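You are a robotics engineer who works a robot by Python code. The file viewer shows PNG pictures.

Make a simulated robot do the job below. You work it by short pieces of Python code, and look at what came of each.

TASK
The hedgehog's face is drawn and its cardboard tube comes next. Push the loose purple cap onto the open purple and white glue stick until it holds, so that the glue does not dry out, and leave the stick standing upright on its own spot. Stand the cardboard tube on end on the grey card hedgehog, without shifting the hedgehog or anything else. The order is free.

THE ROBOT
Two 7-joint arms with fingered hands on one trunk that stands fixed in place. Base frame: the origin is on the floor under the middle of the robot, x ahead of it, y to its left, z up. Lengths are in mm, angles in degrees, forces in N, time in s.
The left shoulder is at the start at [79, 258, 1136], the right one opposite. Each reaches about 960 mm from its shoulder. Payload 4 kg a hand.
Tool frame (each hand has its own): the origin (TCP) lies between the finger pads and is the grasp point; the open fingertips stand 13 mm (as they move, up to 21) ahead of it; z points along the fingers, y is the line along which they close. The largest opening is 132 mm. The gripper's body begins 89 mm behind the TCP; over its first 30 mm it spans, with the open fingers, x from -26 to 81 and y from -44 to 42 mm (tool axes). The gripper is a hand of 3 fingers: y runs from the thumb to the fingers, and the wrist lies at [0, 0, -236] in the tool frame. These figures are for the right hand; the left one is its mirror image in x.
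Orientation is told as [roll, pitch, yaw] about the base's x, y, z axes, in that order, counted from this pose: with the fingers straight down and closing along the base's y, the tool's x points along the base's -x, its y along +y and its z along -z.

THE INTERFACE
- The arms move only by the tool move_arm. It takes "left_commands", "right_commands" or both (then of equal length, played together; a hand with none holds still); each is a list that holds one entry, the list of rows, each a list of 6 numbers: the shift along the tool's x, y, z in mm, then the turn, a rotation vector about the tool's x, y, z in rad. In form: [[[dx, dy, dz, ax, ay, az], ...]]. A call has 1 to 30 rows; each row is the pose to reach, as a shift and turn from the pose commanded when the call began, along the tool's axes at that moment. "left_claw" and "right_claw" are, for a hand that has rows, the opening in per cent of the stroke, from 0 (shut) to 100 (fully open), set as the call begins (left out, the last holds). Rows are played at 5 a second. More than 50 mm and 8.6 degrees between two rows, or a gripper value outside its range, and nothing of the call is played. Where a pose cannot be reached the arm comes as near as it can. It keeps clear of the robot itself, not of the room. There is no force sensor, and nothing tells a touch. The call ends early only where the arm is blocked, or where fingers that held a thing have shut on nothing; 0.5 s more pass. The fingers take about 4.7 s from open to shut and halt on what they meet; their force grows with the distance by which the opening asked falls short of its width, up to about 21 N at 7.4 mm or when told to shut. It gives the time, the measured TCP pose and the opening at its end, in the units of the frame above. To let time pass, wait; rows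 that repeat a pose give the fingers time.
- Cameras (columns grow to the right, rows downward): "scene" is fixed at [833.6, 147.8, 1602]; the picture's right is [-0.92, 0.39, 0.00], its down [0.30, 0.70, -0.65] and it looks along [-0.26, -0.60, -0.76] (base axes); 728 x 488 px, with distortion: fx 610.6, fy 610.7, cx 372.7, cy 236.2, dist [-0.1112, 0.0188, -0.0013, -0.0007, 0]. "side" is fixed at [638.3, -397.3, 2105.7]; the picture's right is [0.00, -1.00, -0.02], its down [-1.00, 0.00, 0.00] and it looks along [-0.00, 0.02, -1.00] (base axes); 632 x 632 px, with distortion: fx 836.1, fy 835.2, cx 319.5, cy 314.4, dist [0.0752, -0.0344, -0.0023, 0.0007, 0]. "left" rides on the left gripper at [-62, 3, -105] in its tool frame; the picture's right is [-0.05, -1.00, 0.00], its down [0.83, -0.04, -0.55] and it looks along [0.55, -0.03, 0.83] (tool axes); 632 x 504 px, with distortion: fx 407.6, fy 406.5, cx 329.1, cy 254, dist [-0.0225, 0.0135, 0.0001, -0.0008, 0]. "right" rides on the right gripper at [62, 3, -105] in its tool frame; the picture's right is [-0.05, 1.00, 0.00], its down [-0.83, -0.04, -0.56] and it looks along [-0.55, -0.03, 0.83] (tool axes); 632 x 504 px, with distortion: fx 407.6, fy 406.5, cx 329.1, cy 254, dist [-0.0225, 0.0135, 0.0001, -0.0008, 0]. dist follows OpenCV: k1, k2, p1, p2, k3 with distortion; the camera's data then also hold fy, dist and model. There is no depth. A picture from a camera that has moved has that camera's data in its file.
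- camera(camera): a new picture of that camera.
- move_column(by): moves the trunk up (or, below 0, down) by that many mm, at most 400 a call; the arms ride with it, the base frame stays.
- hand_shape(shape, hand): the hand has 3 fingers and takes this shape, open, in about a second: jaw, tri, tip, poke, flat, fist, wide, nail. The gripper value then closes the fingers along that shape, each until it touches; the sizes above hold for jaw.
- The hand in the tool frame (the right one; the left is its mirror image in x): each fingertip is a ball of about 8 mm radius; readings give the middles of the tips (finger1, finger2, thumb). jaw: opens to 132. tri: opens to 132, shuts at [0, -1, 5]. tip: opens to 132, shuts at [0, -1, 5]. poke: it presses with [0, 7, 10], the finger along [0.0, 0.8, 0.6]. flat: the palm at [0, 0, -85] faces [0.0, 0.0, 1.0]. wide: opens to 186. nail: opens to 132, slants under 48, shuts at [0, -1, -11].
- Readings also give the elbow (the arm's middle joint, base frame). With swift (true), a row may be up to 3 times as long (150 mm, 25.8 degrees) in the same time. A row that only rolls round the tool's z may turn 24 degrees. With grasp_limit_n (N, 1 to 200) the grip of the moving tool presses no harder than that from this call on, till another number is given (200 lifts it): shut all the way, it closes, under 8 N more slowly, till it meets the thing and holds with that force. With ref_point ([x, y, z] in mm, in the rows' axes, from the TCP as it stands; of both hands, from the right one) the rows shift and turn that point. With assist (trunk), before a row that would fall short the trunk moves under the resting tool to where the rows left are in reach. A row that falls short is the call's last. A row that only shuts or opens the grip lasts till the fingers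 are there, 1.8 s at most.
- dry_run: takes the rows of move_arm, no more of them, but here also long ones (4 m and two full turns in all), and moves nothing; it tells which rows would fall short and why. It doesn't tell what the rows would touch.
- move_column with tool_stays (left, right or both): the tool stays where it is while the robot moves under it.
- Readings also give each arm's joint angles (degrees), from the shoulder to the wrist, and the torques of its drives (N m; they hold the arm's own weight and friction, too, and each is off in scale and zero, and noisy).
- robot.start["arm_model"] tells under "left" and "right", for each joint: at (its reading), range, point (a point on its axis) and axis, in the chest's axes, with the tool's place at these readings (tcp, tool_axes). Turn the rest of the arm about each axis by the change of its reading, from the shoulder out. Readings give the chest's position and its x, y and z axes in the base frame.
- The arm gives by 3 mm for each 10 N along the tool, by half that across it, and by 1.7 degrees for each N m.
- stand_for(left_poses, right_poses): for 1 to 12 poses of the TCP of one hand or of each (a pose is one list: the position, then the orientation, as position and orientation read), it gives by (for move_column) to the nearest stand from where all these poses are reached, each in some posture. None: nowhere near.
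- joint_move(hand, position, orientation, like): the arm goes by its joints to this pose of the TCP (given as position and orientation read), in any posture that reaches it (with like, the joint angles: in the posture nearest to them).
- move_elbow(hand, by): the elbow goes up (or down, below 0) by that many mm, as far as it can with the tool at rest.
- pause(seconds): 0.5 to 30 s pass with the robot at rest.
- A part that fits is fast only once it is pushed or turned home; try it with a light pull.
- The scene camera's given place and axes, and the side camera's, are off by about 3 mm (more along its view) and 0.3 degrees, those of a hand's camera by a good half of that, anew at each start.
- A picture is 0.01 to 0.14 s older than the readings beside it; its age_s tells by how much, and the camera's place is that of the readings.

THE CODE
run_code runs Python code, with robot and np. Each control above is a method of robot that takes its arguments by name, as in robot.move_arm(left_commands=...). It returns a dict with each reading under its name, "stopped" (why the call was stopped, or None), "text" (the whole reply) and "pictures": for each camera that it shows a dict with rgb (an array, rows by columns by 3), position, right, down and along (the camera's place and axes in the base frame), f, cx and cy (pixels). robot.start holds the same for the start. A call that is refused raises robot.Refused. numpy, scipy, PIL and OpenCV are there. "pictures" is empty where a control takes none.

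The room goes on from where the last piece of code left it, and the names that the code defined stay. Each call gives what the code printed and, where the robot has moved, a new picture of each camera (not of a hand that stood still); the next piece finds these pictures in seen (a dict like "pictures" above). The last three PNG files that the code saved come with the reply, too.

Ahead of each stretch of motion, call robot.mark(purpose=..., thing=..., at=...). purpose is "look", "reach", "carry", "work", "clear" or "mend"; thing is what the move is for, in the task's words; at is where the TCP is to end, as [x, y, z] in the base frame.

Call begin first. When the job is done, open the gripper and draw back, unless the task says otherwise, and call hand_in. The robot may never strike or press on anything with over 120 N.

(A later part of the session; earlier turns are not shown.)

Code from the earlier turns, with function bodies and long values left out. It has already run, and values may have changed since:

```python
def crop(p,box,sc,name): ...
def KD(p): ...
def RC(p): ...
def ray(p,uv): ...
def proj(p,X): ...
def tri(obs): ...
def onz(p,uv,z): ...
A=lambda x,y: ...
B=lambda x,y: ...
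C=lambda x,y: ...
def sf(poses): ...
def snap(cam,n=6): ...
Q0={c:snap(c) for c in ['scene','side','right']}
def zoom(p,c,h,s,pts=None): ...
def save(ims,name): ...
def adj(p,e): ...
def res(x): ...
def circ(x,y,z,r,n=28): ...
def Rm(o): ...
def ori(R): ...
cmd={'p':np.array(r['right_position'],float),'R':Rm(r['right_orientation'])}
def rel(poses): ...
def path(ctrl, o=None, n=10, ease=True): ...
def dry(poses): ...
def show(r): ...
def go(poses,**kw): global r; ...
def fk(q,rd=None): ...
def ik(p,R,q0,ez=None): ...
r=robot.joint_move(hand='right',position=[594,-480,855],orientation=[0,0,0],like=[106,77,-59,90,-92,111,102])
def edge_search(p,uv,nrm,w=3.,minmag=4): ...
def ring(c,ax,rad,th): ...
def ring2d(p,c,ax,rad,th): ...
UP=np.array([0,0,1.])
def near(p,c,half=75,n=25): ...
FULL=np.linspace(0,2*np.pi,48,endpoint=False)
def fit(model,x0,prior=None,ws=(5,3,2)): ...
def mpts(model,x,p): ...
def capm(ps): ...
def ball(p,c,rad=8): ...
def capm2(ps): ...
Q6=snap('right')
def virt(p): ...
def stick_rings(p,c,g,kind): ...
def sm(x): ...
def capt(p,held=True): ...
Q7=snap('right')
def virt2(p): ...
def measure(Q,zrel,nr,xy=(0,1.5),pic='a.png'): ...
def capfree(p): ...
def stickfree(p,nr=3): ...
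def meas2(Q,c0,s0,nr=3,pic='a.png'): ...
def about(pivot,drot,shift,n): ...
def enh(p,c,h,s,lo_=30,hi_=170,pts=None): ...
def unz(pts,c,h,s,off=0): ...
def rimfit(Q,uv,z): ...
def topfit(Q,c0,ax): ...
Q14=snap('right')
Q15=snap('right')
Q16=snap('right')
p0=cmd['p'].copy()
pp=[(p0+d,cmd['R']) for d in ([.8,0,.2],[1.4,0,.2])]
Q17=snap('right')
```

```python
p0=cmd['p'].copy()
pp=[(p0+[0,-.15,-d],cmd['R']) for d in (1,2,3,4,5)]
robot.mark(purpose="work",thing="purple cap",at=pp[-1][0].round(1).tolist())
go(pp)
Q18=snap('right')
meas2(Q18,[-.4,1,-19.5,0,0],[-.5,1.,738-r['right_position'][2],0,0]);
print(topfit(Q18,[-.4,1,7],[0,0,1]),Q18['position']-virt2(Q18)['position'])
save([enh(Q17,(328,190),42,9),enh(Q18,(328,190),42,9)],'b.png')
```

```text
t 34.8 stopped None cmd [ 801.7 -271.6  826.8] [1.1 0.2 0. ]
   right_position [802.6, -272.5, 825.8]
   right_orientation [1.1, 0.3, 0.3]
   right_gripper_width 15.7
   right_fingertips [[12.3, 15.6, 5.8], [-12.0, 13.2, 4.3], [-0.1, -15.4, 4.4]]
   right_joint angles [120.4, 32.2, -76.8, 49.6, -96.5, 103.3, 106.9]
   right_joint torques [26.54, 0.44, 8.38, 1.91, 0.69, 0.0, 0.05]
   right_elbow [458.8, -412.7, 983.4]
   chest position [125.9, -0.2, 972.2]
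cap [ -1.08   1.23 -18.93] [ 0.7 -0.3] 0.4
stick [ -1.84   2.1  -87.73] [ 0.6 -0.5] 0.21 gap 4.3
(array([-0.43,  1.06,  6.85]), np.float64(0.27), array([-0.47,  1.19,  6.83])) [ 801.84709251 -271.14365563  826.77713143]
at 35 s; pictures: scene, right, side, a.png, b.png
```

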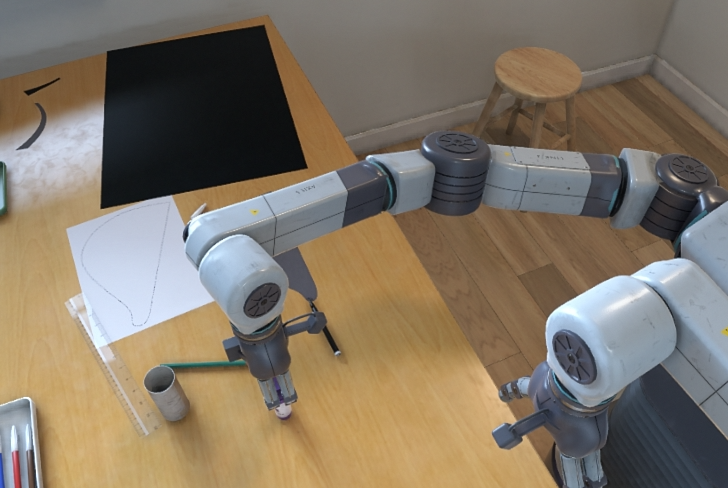

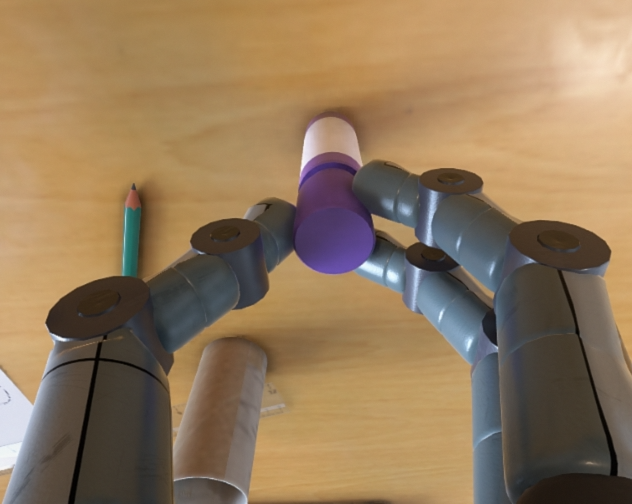

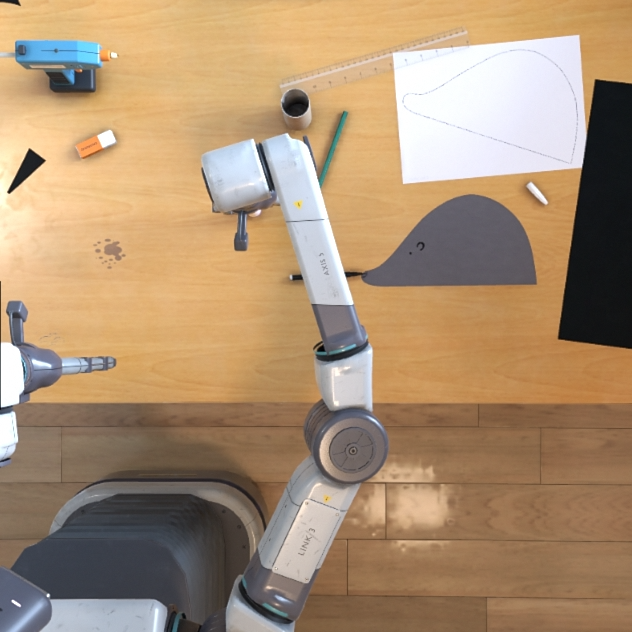

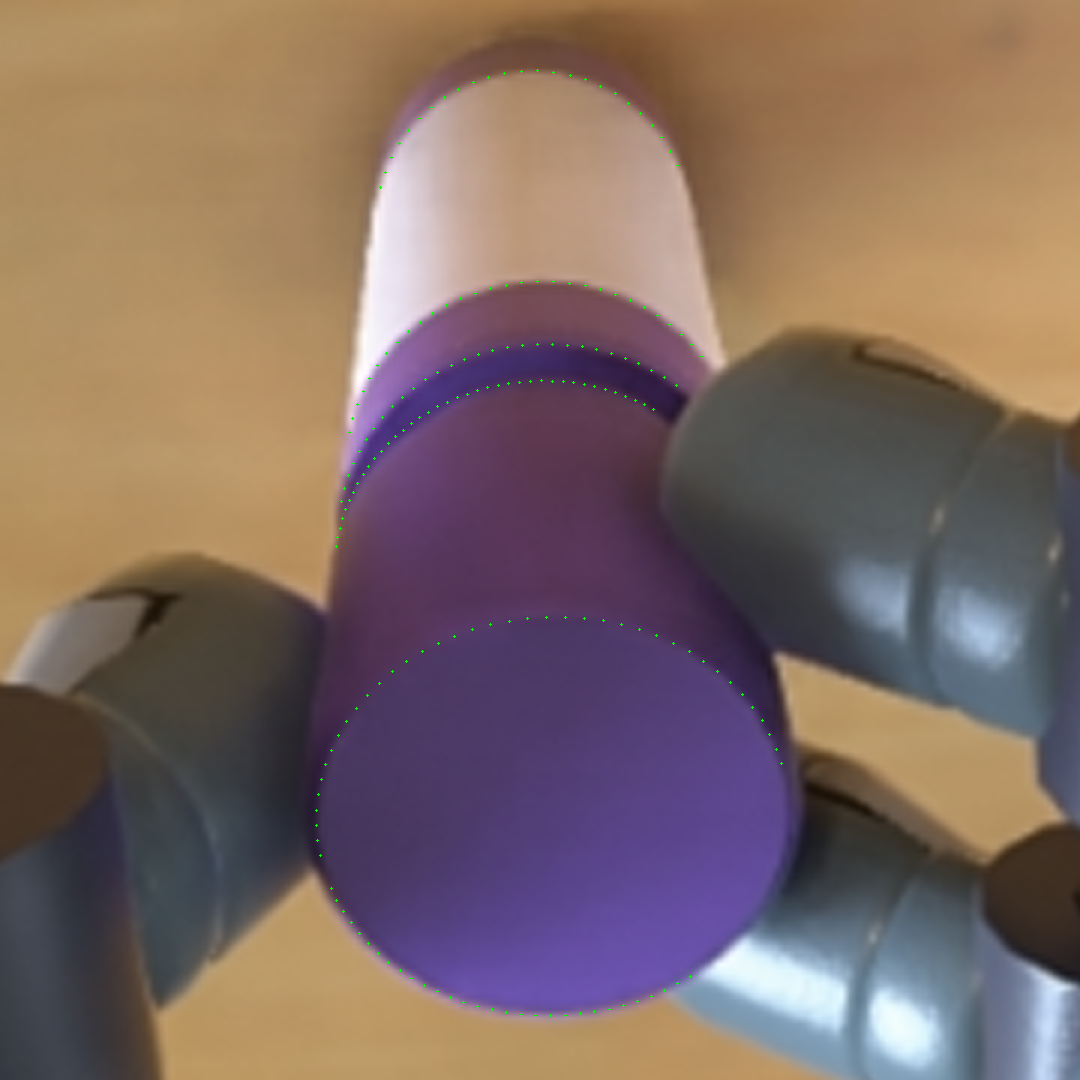

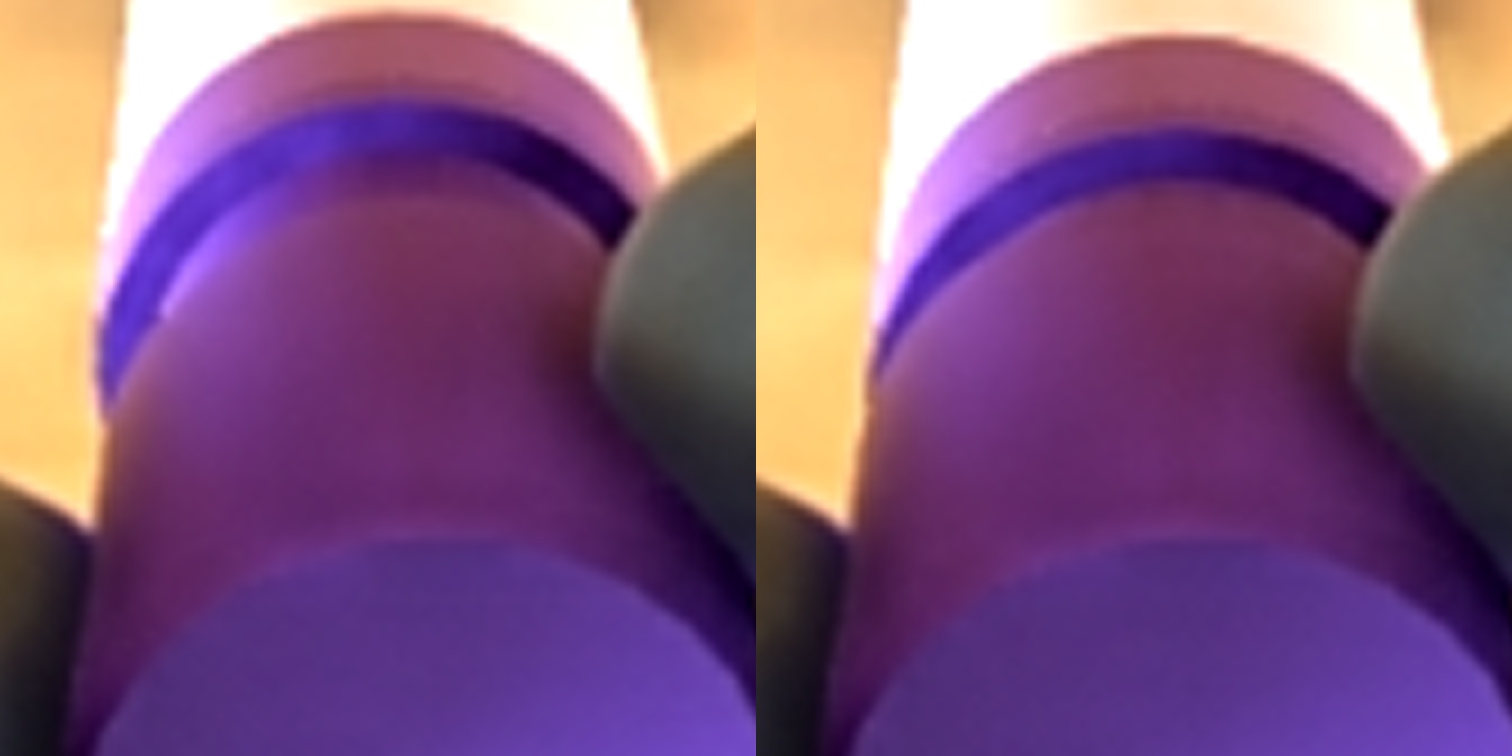

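```python
p0=cmd['p'].copy()
pp=[(p0+[-.3,.2,-d],cmd['R']) for d in np.linspace(2,16,8)]
robot.mark(purpose="work",thing="purple cap",at=pp[-1][0].round(1).tolist())
go(pp)
Q19=snap('right')
meas2(Q19,[-.4,1,-17.5,0,0],[-.5,1.,738-r['right_position'][2],0,0],nr=2);
print(topfit(Q19,[-.4,1.5,8.5],[0,0,1]),Q19['position']-virt2(Q19)['position'])
save([enh(Q18,(328,190),42,9),enh(Q19,(328,190),42,9)],'b.png')
```

```text
t 36.7 stopped None cmd [ 801.4 -271.4  810.8] [1.1 0.2 0. ]
   right_position [800.6, -270.8, 819.0]
   right_orientation [1.4, -0.1, 0.2]
   right_gripper_width 17.1
   right_fingertips [[12.3, 14.9, 4.5], [-12.1, 13.1, 4.4], [0.3, -14.7, 2.6]]
   right_joint angles [119.4, 32.6, -76.7, 50.4, -96.5, 102.3, 107.3]
   right_joint torques [17.08, -0.12, 5.14, 1.97, 0.24, -0.05, 0.04]
   right_elbow [456.8, -410.9, 978.2]
   chest position [126.4, -0.0, 973.3]
cap [ -1.84   1.38 -16.47] [1.8 0.3] 0.28
stick [ -0.5    1.16 -80.94] [0.  0.2] 0.23 gap -0.1
(array([-0.26,  1.51,  8.62]), np.float64(0.26), array([-0.24,  1.7 ,  8.59])) [ 801.99686985 -270.55822971  818.11538789]
at 37 s; pictures: scene, right, side, a.png, b.png
```

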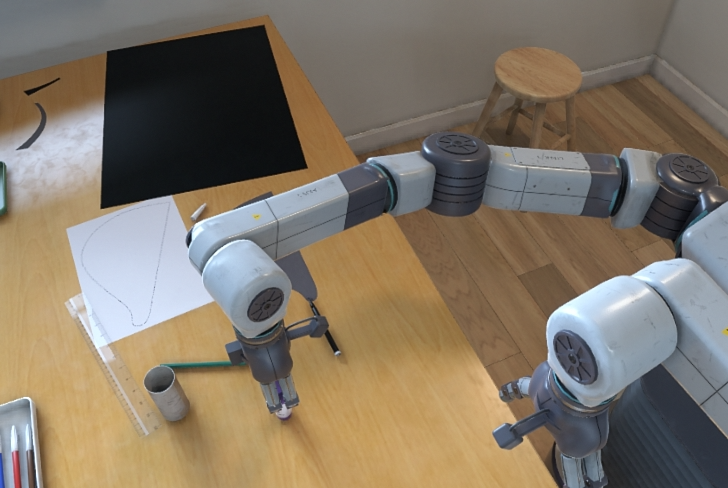

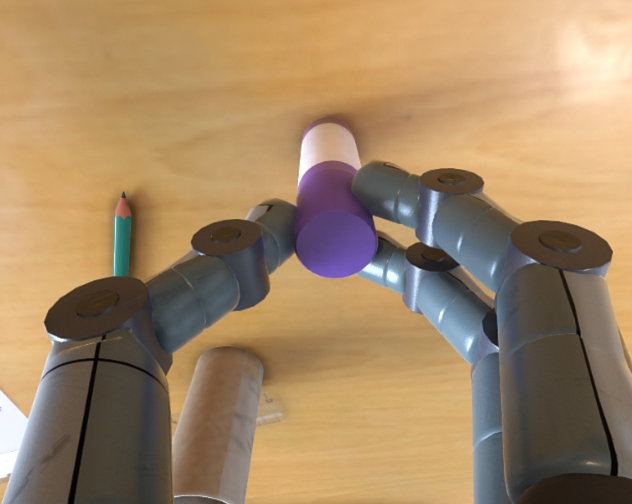

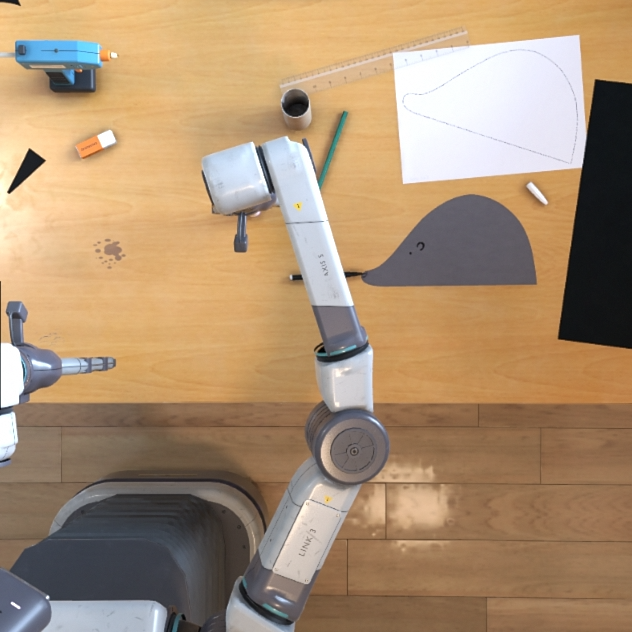

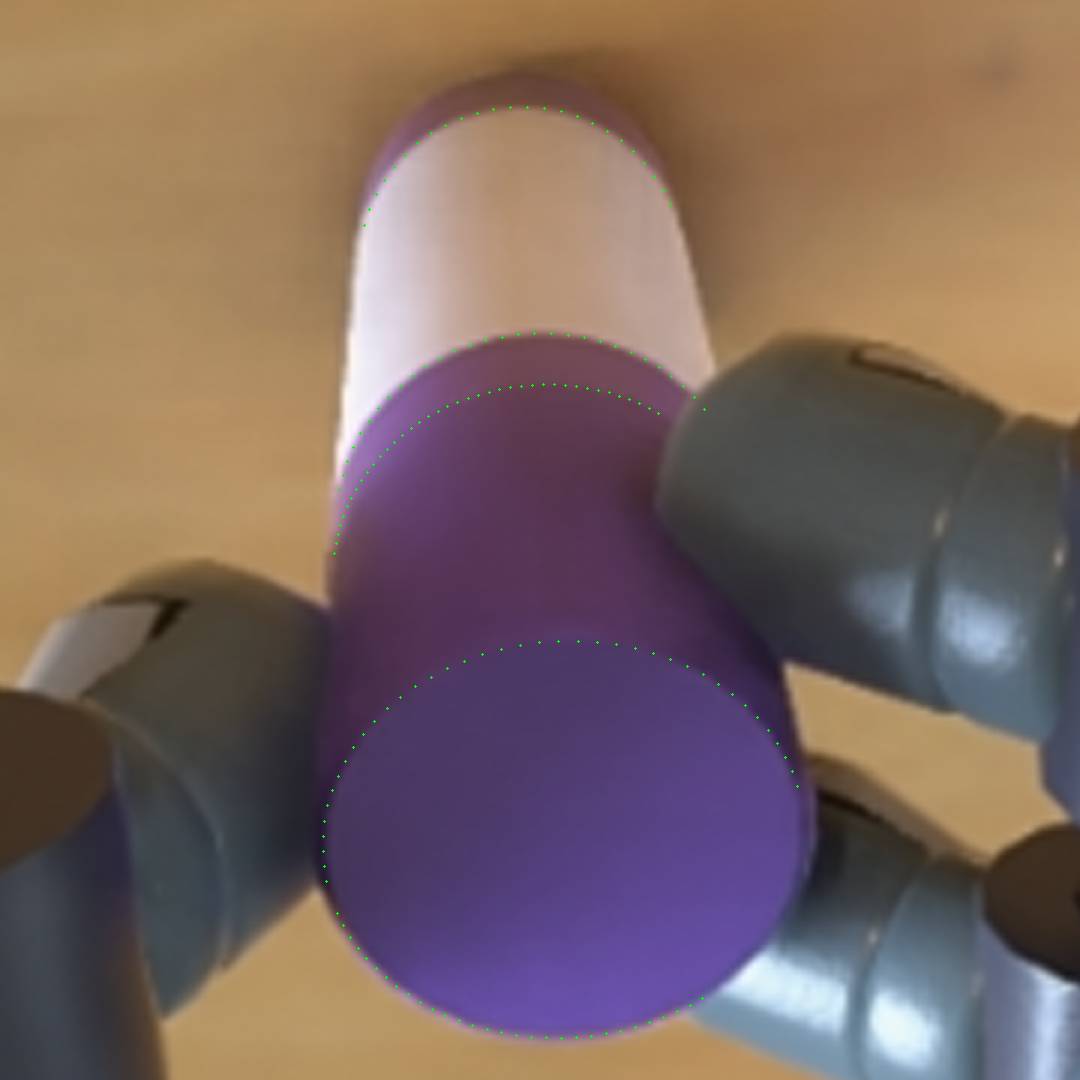

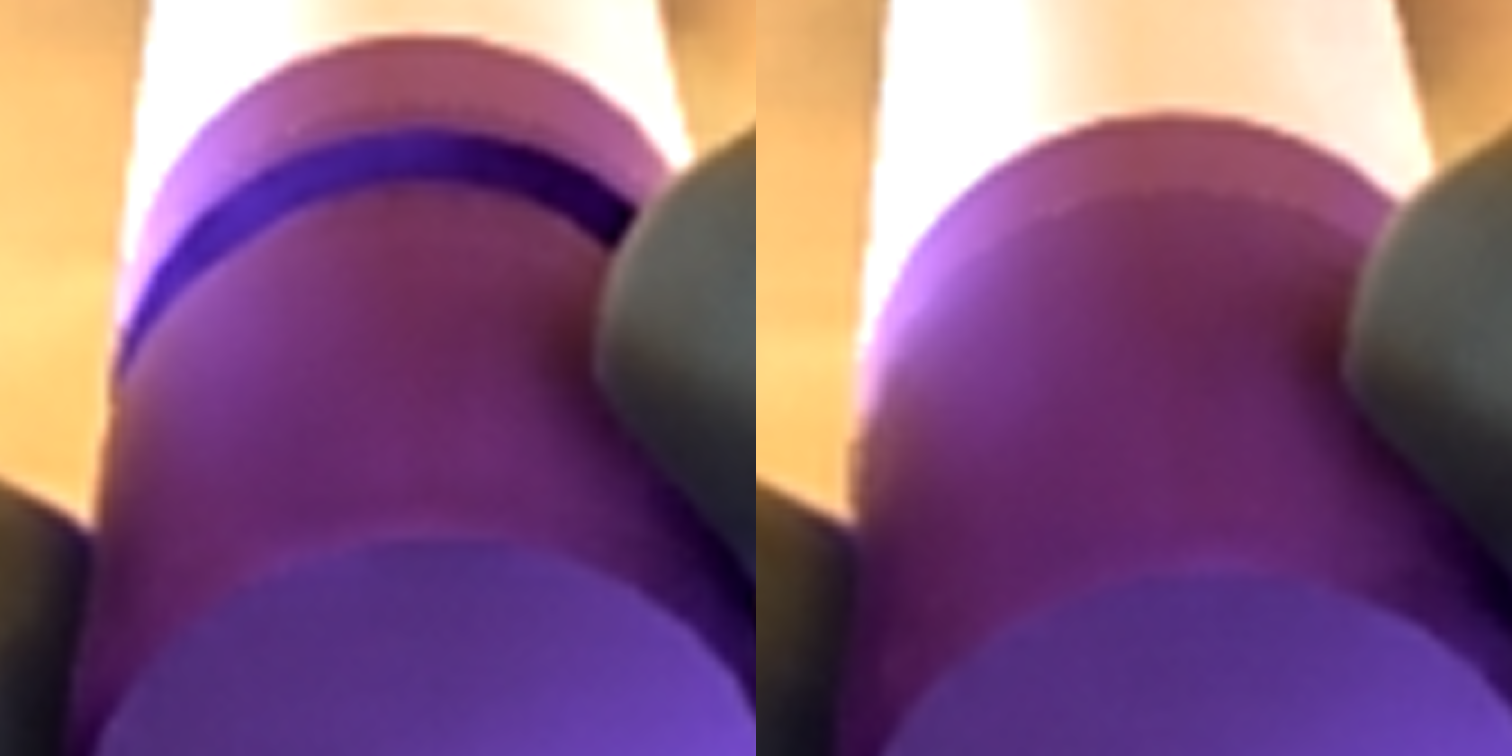

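```python
p0=cmd['p'].copy()
pp=[(p0+[.12*d,-.08*d,-d],cmd['R']) for d in (2,4,5.5)]
robot.mark(purpose="work",thing="purple cap",at=pp[-1][0].round(1).tolist())
go(pp)
Q20=snap('right',3);S20=snap('scene',4)
xc,xk=meas2(Q20,[-.4,1,-16.5,0,0],[-.5,1.,738-r['right_position'][2],0,0],nr=2);
if np.abs(np.degrees(xk[3:])).max()<2.5:
    pp=path([[801.0,-271.2,826.5]],None,7)
    robot.mark(purpose="work",thing="purple cap",at=pp[-1][0].round(1).tolist())
    go(pp)
    Q21=snap('right');S21=snap('scene',4)
    meas2(Q21,[-.4,1,-18.5,0,0],[-.5,1.,-82,0,0],nr=2);
    save([zoom(Q20,(328,190),90,4),zoom(Q21,(328,190),90,4)],'b.png')
    save([zoom(S20,(280,400),30,10),zoom(S21,(280,400),30,10)],'c.png')
```

```text
t 37.4 stopped None cmd [ 802.  -271.9  805.3] [1.1 0.2 0. ]
   right_position [801.1, -271.6, 818.8]
   right_orientation [1.5, -0.2, 0.3]
   right_gripper_width 18.7
   right_fingertips [[12.3, 14.9, 4.5], [-12.1, 13.1, 4.4], [0.3, -14.7, 2.6]]
   right_joint angles [119.2, 32.6, -76.7, 50.2, -96.5, 101.9, 107.0]
   right_joint torques [11.19, 0.19, 2.53, 1.56, -0.57, -0.08, 0.01]
   right_elbow [454.7, -412.2, 976.3]
   chest position [123.4, 0.0, 973.0]
cap [ -1.88   1.34 -15.57] [1.9 0.3] 0.31
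stick [ -0.48   1.34 -80.72] [0.2 0.1] 0.24 gap 0.6
t 39.2 stopped None cmd [ 801.  -271.2  826.5] [1.1 0.2 0. ]
   right_position [801.0, -271.5, 826.6]
   right_orientation [1.0, 0.2, 0.2]
   right_gripper_width 16.7
   right_fingertips [[11.9, 16.2, 5.2], [-12.1, 13.1, 4.4], [0.6, -16.0, 3.0]]
   right_joint angles [120.4, 32.4, -76.6, 50.1, -96.5, 103.4, 107.2]
   right_joint torques [26.65, 0.35, 9.04, 2.34, 0.76, 0.02, 0.08]
   right_elbow [458.9, -413.9, 982.7]
   chest position [126.7, -1.9, 972.6]
cap [ -1.91   1.48 -18.  ] [1.3 0.4] 0.28
stick [ -0.2    0.79 -81.92] [-0.5  0.6] 0.24 gap -0.6
at 39 s; pictures: scene, right, side, a.png, b.png, c.png
```

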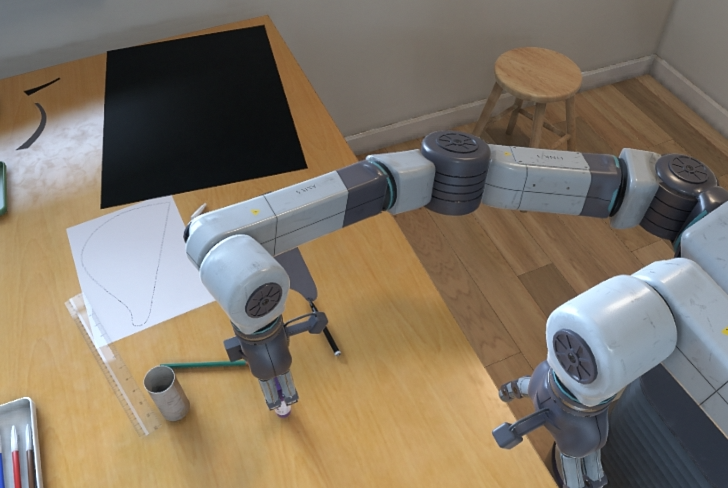

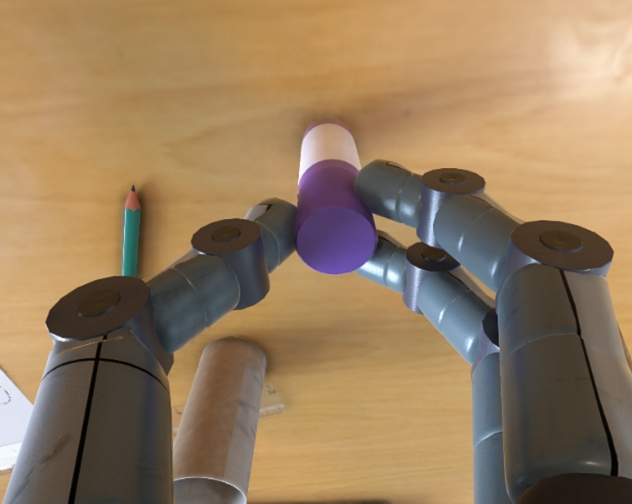

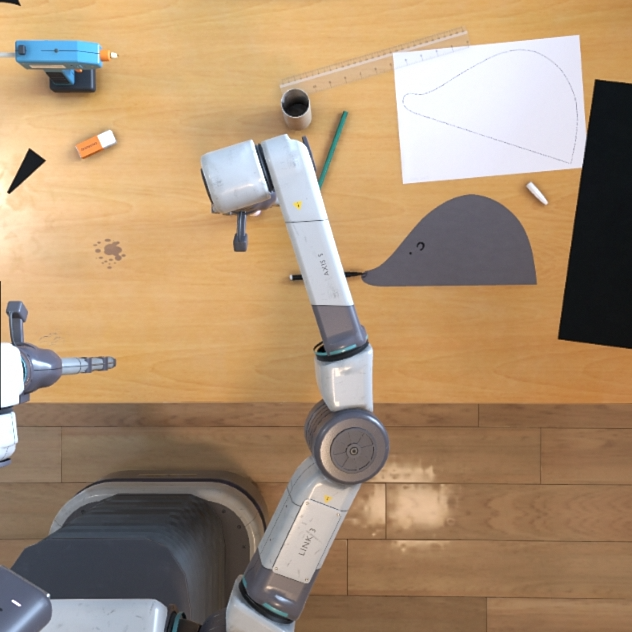

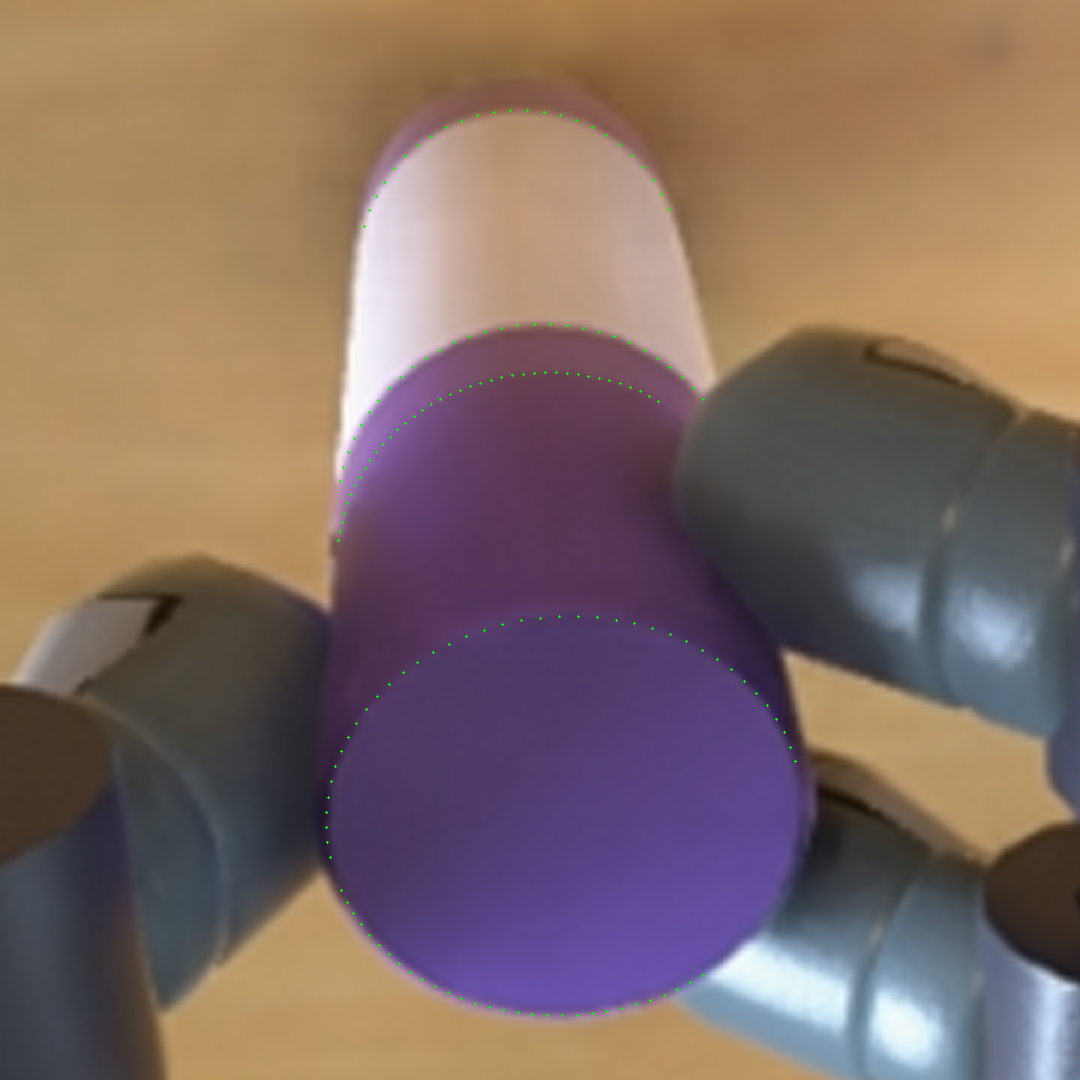

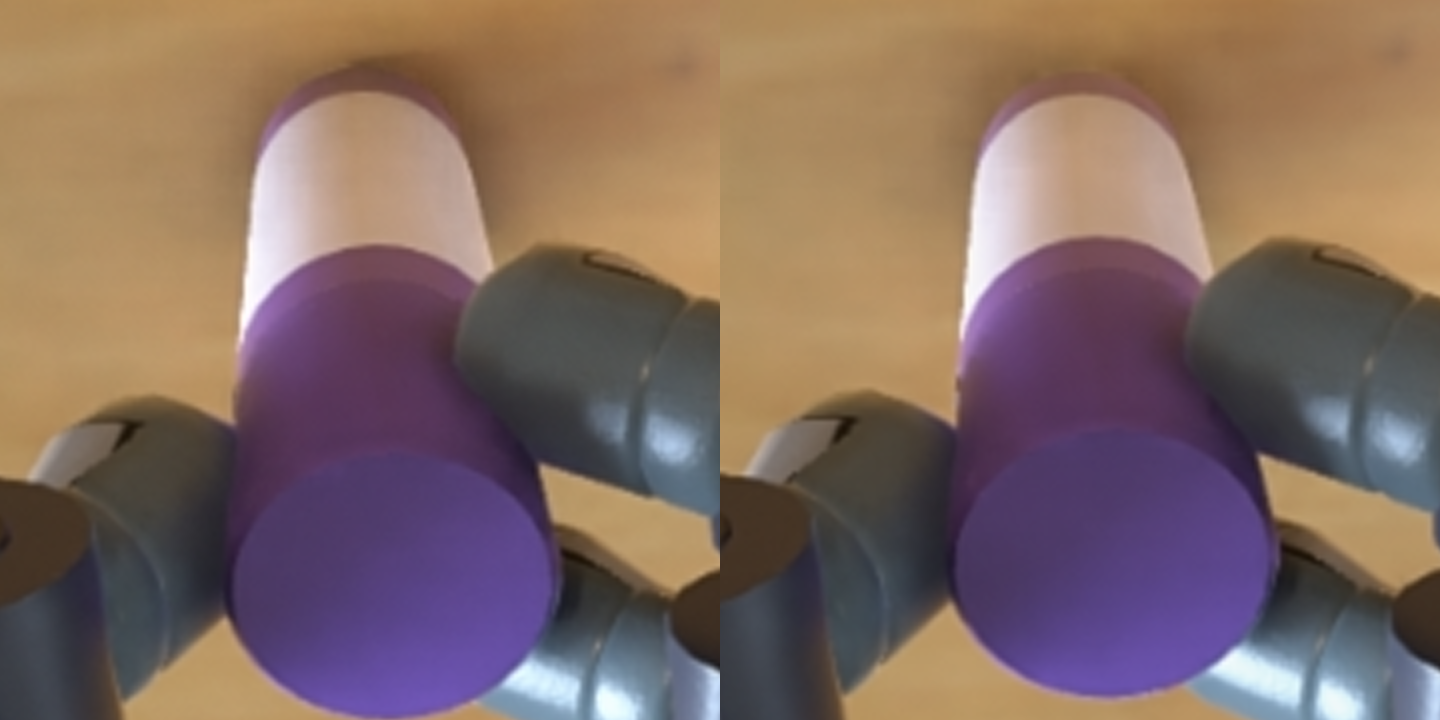

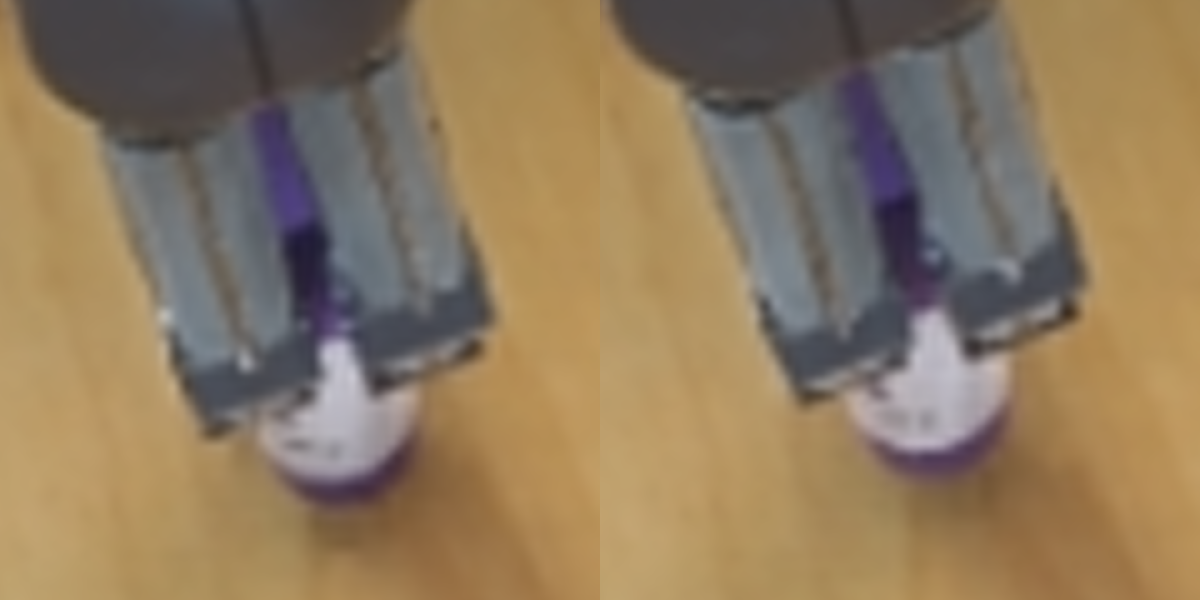

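```python
robot.mark(purpose="carry",thing="glue stick",at=[801.2,-271.5,819.3])
go(path([[801.2,-271.5,819.3]],None,4))
print('load Nm',26.4-r['right_joint torques'][0])
robot.mark(purpose="clear",thing="glue stick",at=[801.2,-271.5,819.3])
go([(cmd['p'],cmd['R'])],right_claw=30)
Q22=snap('right');S22=snap('scene',4)
def tubem(p):
    return lambda x:[(p,np.array([x[0],x[1],737.7+x[2]]),UP,x[3],FULL),(p,np.array([x[0],x[1],737.7]),UP,x[3],near(p,np.array([x[0],x[1],737.7]),75))]
m=tubem(Q7);xt,e=fit(m,[954,-338.6,91.5,22],None,ws=(6,4,3,2));print(xt,e)
m6=lambda x:[(Q6,np.array([x[0],x[1],737.7+xt[2]]),UP,x[2],FULL)];print(fit(m6,[954,-338.6,22],None,ws=(6,4,3,2)))
save([zoom(Q7,(222,412),92,4,mpts(m,xt,Q7)),zoom(Q22,(328,190),92,4)],'a.png')
```

```text
t 40.2 stopped None cmd [ 801.2 -271.5  819.3] [1.1 0.2 0. ]
   right_position [800.9, -271.6, 820.2]
   right_orientation [1.0, 0.2, 0.2]
   right_gripper_width 16.7
   right_fingertips [[11.9, 16.2, 5.2], [-12.1, 13.1, 4.4], [0.6, -16.0, 3.0]]
   right_joint angles [119.7, 32.7, -76.7, 50.6, -96.6, 102.8, 107.4]
   right_joint torques [26.16, 0.43, 9.0, 1.92, 0.74, 0.08, 0.06]
   right_elbow [456.3, -414.6, 975.3]
   chest position [126.5, -1.9, 972.7]
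load Nm 0.23999999999999844
t 41.6 stopped None cmd [ 801.2 -271.5  819.3] [1.1 0.2 0. ]
   right_position [800.7, -272.6, 819.1]
   right_orientation [1.0, 0.2, 0.2]
   right_gripper_width 40.4
   right_fingertips [[11.9, 27.8, 4.8], [-11.6, 28.8, 5.0], [0.2, -28.9, 4.2]]
   right_joint angles [119.6, 32.6, -76.7, 50.4, -96.6, 102.7, 107.2]
   right_joint torques [25.96, -0.68, 8.75, 2.16, 0.73, 0.0, 0.03]
   right_elbow [455.4, -414.8, 980.7]
   chest position [126.6, -1.9, 972.7]
[ 951.89064763 -341.60095643   92.43592718   21.23882429] 0.5861878888952394
(array([ 951.75201323, -341.67002728,   20.98832541]), np.float64(0.5665542588970688))
at 42 s; pictures: scene, right, side, a.png
```

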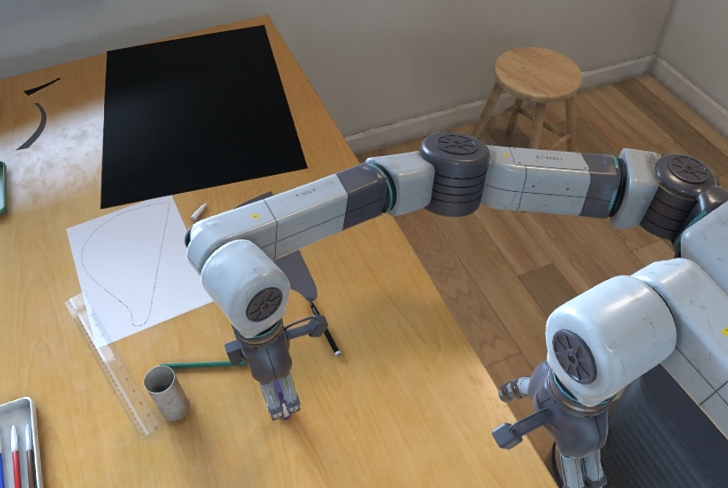

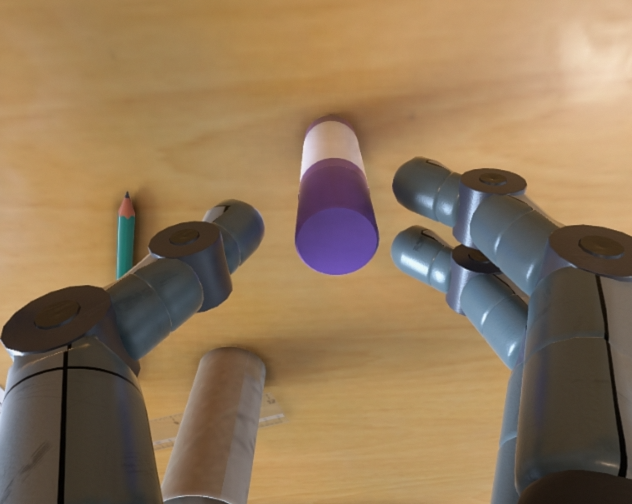

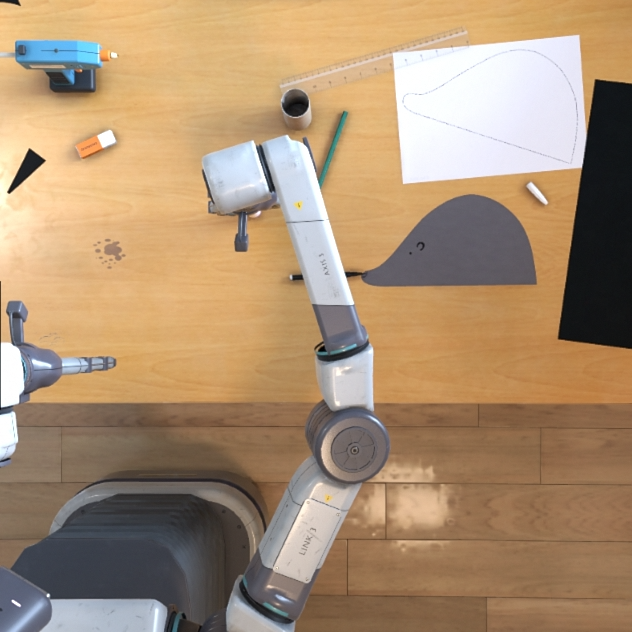

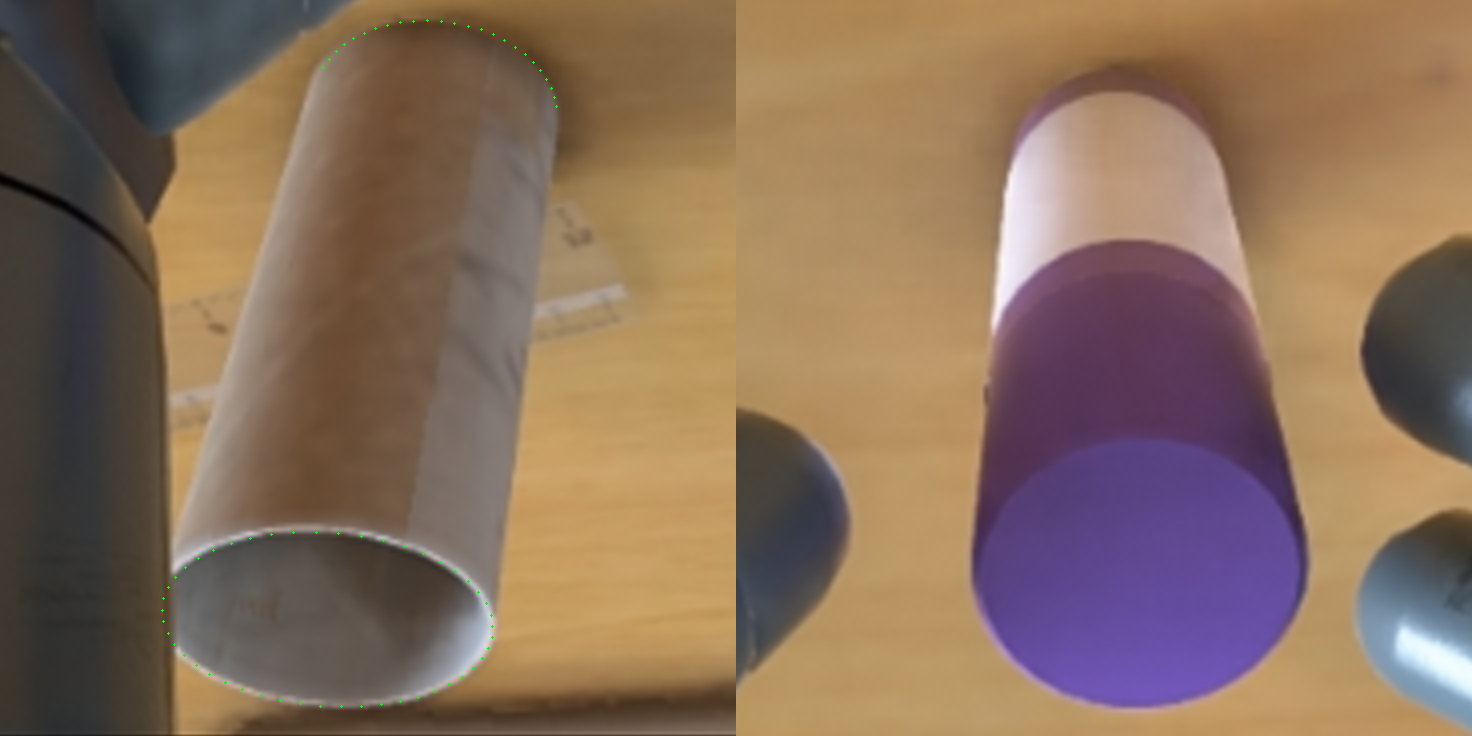

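```python
OT=[0,-32,0];RT=Rm(OT);GT=np.array([950.1,-342.8,808]);PRE=GT-RT[:,2]*48
keep=dict(cmd)
up=[(cmd['p']+[0,0,d],cmd['R']) for d in (6,20,38)]
cmd['p']=up[-1][0]
rest=path([[803,-272,900],PRE-RT[:,2]*70,PRE],OT,9,ease=False)
cmd.update(keep)
rest=rest[:-1]+[(rest[-2][0]*.3+PRE*.7,RT),(PRE,RT)]
pp=up+rest
print(dry(pp+[(GT,RT),(GT+[0,0,50],RT),(np.array([746,-621,850]),RT),(np.array([746,-621,808]),RT)]))
corn=np.array([[81,y,z] for y in(-44,42) for z in(-89,-119)])
print([ (p.round().tolist(),round((corn@R.T+p)[:,2].min())) for p,R in pp])
if 'every row' in dry(pp):
    robot.mark(purpose="reach",thing="cardboard tube",at=PRE.round().tolist())
    go(pp,right_claw=52)
    Q23=snap('right')
    m=tubem(Q23);xt2,e=fit(m,xt,None,ws=(9,6,4,3,2));print(xt2,e,Q23['position']-virt2(Q23)['position'])
    save([zoom(Q23,(330,200),130,4,mpts(m,xt2,Q23))],'a.png')
```

```text
every row is in reach
right fingertips at the last pose, as now bent (base frame): [[738.0, -593.0, 797.0], [759.0, -593.0, 810.0], [748.0, -650.0, 805.0]]
[([801.0, -272.0, 825.0], 914), ([801.0, -272.0, 839.0], 928), ([801.0, -272.0, 857.0], 946), ([807.0, -276.0, 874.0], 958), ([820.0, -286.0, 885.0], 963), ([835.0, -297.0, 890.0], 962), ([851.0, -308.0, 891.0], 957), ([867.0, -319.0, 889.0], 949), ([883.0, -328.0, 884.0], 938), ([899.0, -336.0, 876.0], 922), ([913.0, -341.0, 864.0], 903), ([921.0, -342.0, 853.0], 886), ([925.0, -343.0, 849.0], 881)]
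t 44.7 stopped None cmd [ 924.7 -342.8  848.7] [  0. -32.   0.]
   right_position [923.0, -343.5, 846.4]
   right_orientation [0.1, -31.8, 0.1]
   right_gripper_width 68.0
   right_fingertips [[12.3, 42.1, 4.4], [-11.7, 41.9, 4.7], [0.0, -43.6, 4.1]]
   right_joint angles [118.7, 38.3, -74.1, 50.3, -105.9, 72.6, 101.0]
   right_joint torques [25.94, 0.46, 8.9, 2.43, 0.55, -0.49, 0.13]
   right_elbow [438.6, -444.9, 977.9]
   chest position [126.5, -2.1, 972.7]
[ 950.68563015 -340.38276979   92.31557961   21.21613118] 0.6161542100972961 [ 924.09222    -342.19211217  846.47654929]
at 45 s; pictures: scene, right, side, a.png
```

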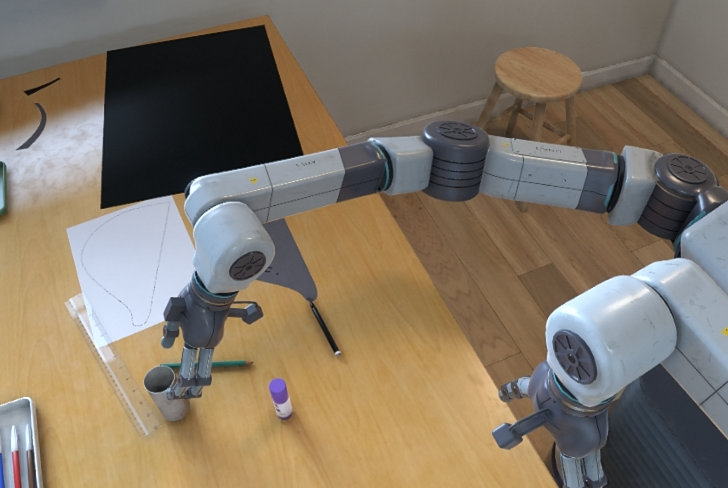

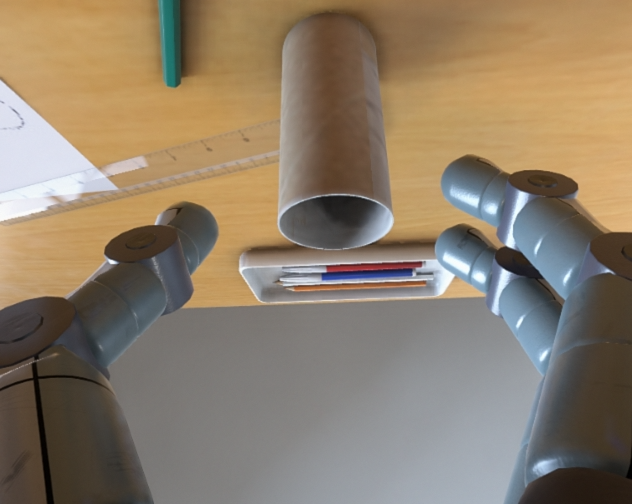

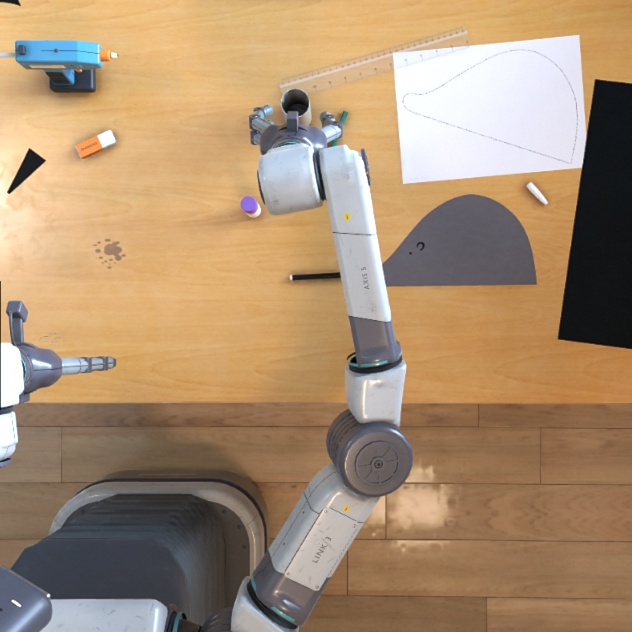

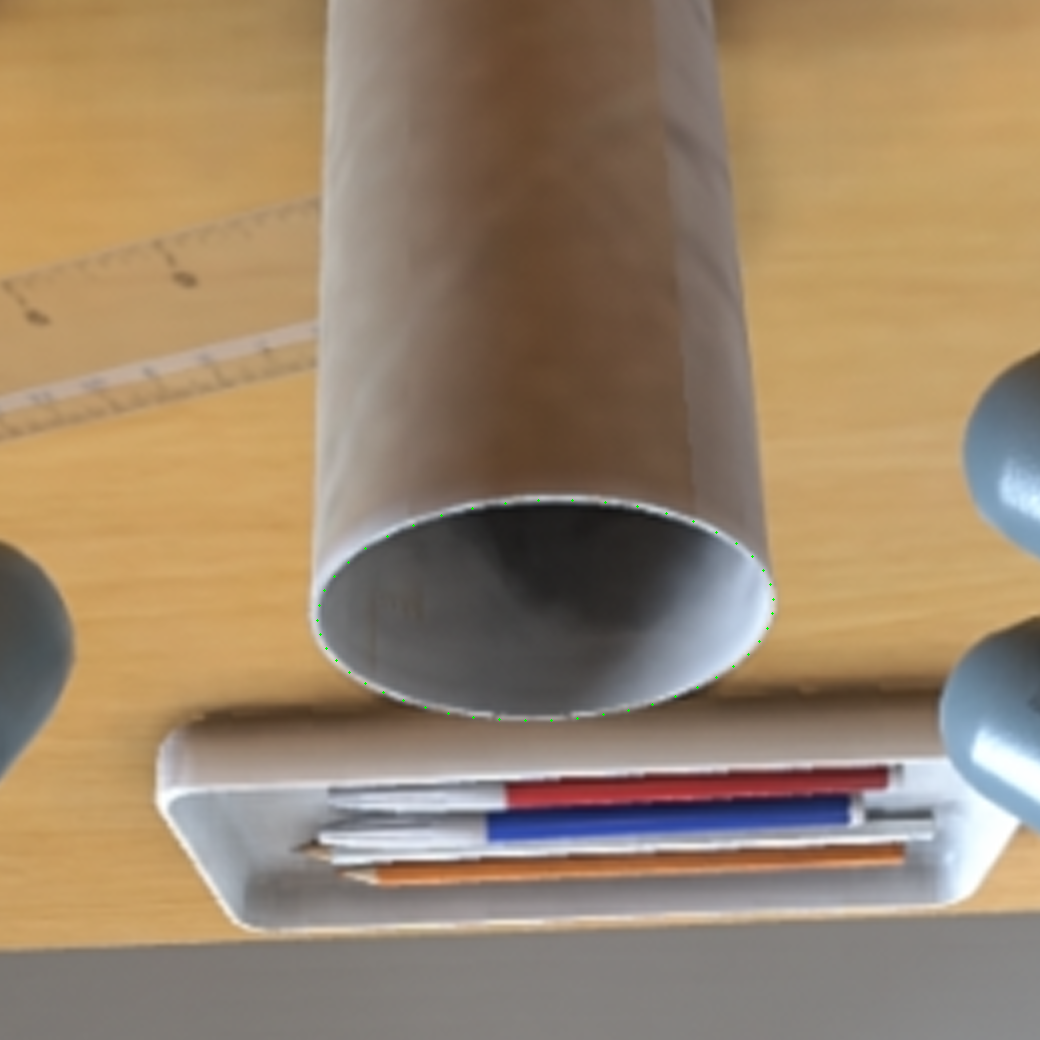

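```python
GT=np.array([949.0,-342.3,809.5])
robot.mark(purpose="reach",thing="cardboard tube",at=GT.tolist())
go(path([GT],None,6),right_claw=44)
Q24=snap('right',4)
def tubetop(p,z):return lambda x:[(p,np.array([x[0],x[1],x[2]]),UP,21.22,FULL)]
W=virt2(Q24);xx,e=fit(tubetop(W,0),[2.5,1.3,22],None,ws=(9,6,4,3,2));print('tube top rel',xx,e)
if abs(xx[0]-2.9)<3 and abs(xx[1]-1.3)<1.6:
    go([(cmd['p'],cmd['R'])],right_claw=0,grasp_limit_n=5)
Q25=snap('right',4);S25=snap('scene',4)
save([Q24['rgb'],Q25['rgb']],'a.png')
save([zoom(Q0['scene'],(170,393),45,7),zoom(S25,(170,393),45,7)],'b.png')
```

```text
t 46.3 stopped None cmd [ 949.  -342.3  809.5] [  0. -32.   0.]
   right_position [950.3, -341.3, 810.2]
   right_orientation [0.1, -31.8, 0.1]
   right_gripper_width 57.6
   right_fingertips [[11.7, 36.7, 4.9], [-11.6, 37.3, 5.0], [0.3, -38.1, 3.8]]
   right_joint angles [116.1, 33.2, -74.0, 41.2, -106.0, 68.1, 97.1]
   right_joint torques [26.41, 1.21, 7.95, 2.87, 0.57, -0.57, 0.06]
   right_elbow [454.8, -420.0, 961.3]
   chest position [126.7, -2.0, 972.7]
tube top rel [ 0.10033661  0.06342035 22.08169373] 0.6580834930063515
t 49.9 stopped None cmd [ 949.  -342.3  809.5] [  0. -32.   0.]
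   right_position [950.0, -342.2, 811.7]
   right_orientation [0.0, -31.8, 0.1]
   right_gripper_width 32.8
   right_fingertips [[11.4, 8.1, 5.8], [-11.3, 5.8, 5.3], [0.5, -43.3, 4.4]]
   right_joint angles [116.1, 33.2, -74.0, 41.2, -106.1, 68.2, 97.1]
   right_joint torques [25.15, 0.77, 6.91, 2.68, 0.47, -0.15, 0.05]
   right_elbow [454.8, -420.0, 961.3]
   chest position [126.4, -1.9, 972.7]
at 50 s; pictures: scene, right, side, a.png, b.png
```

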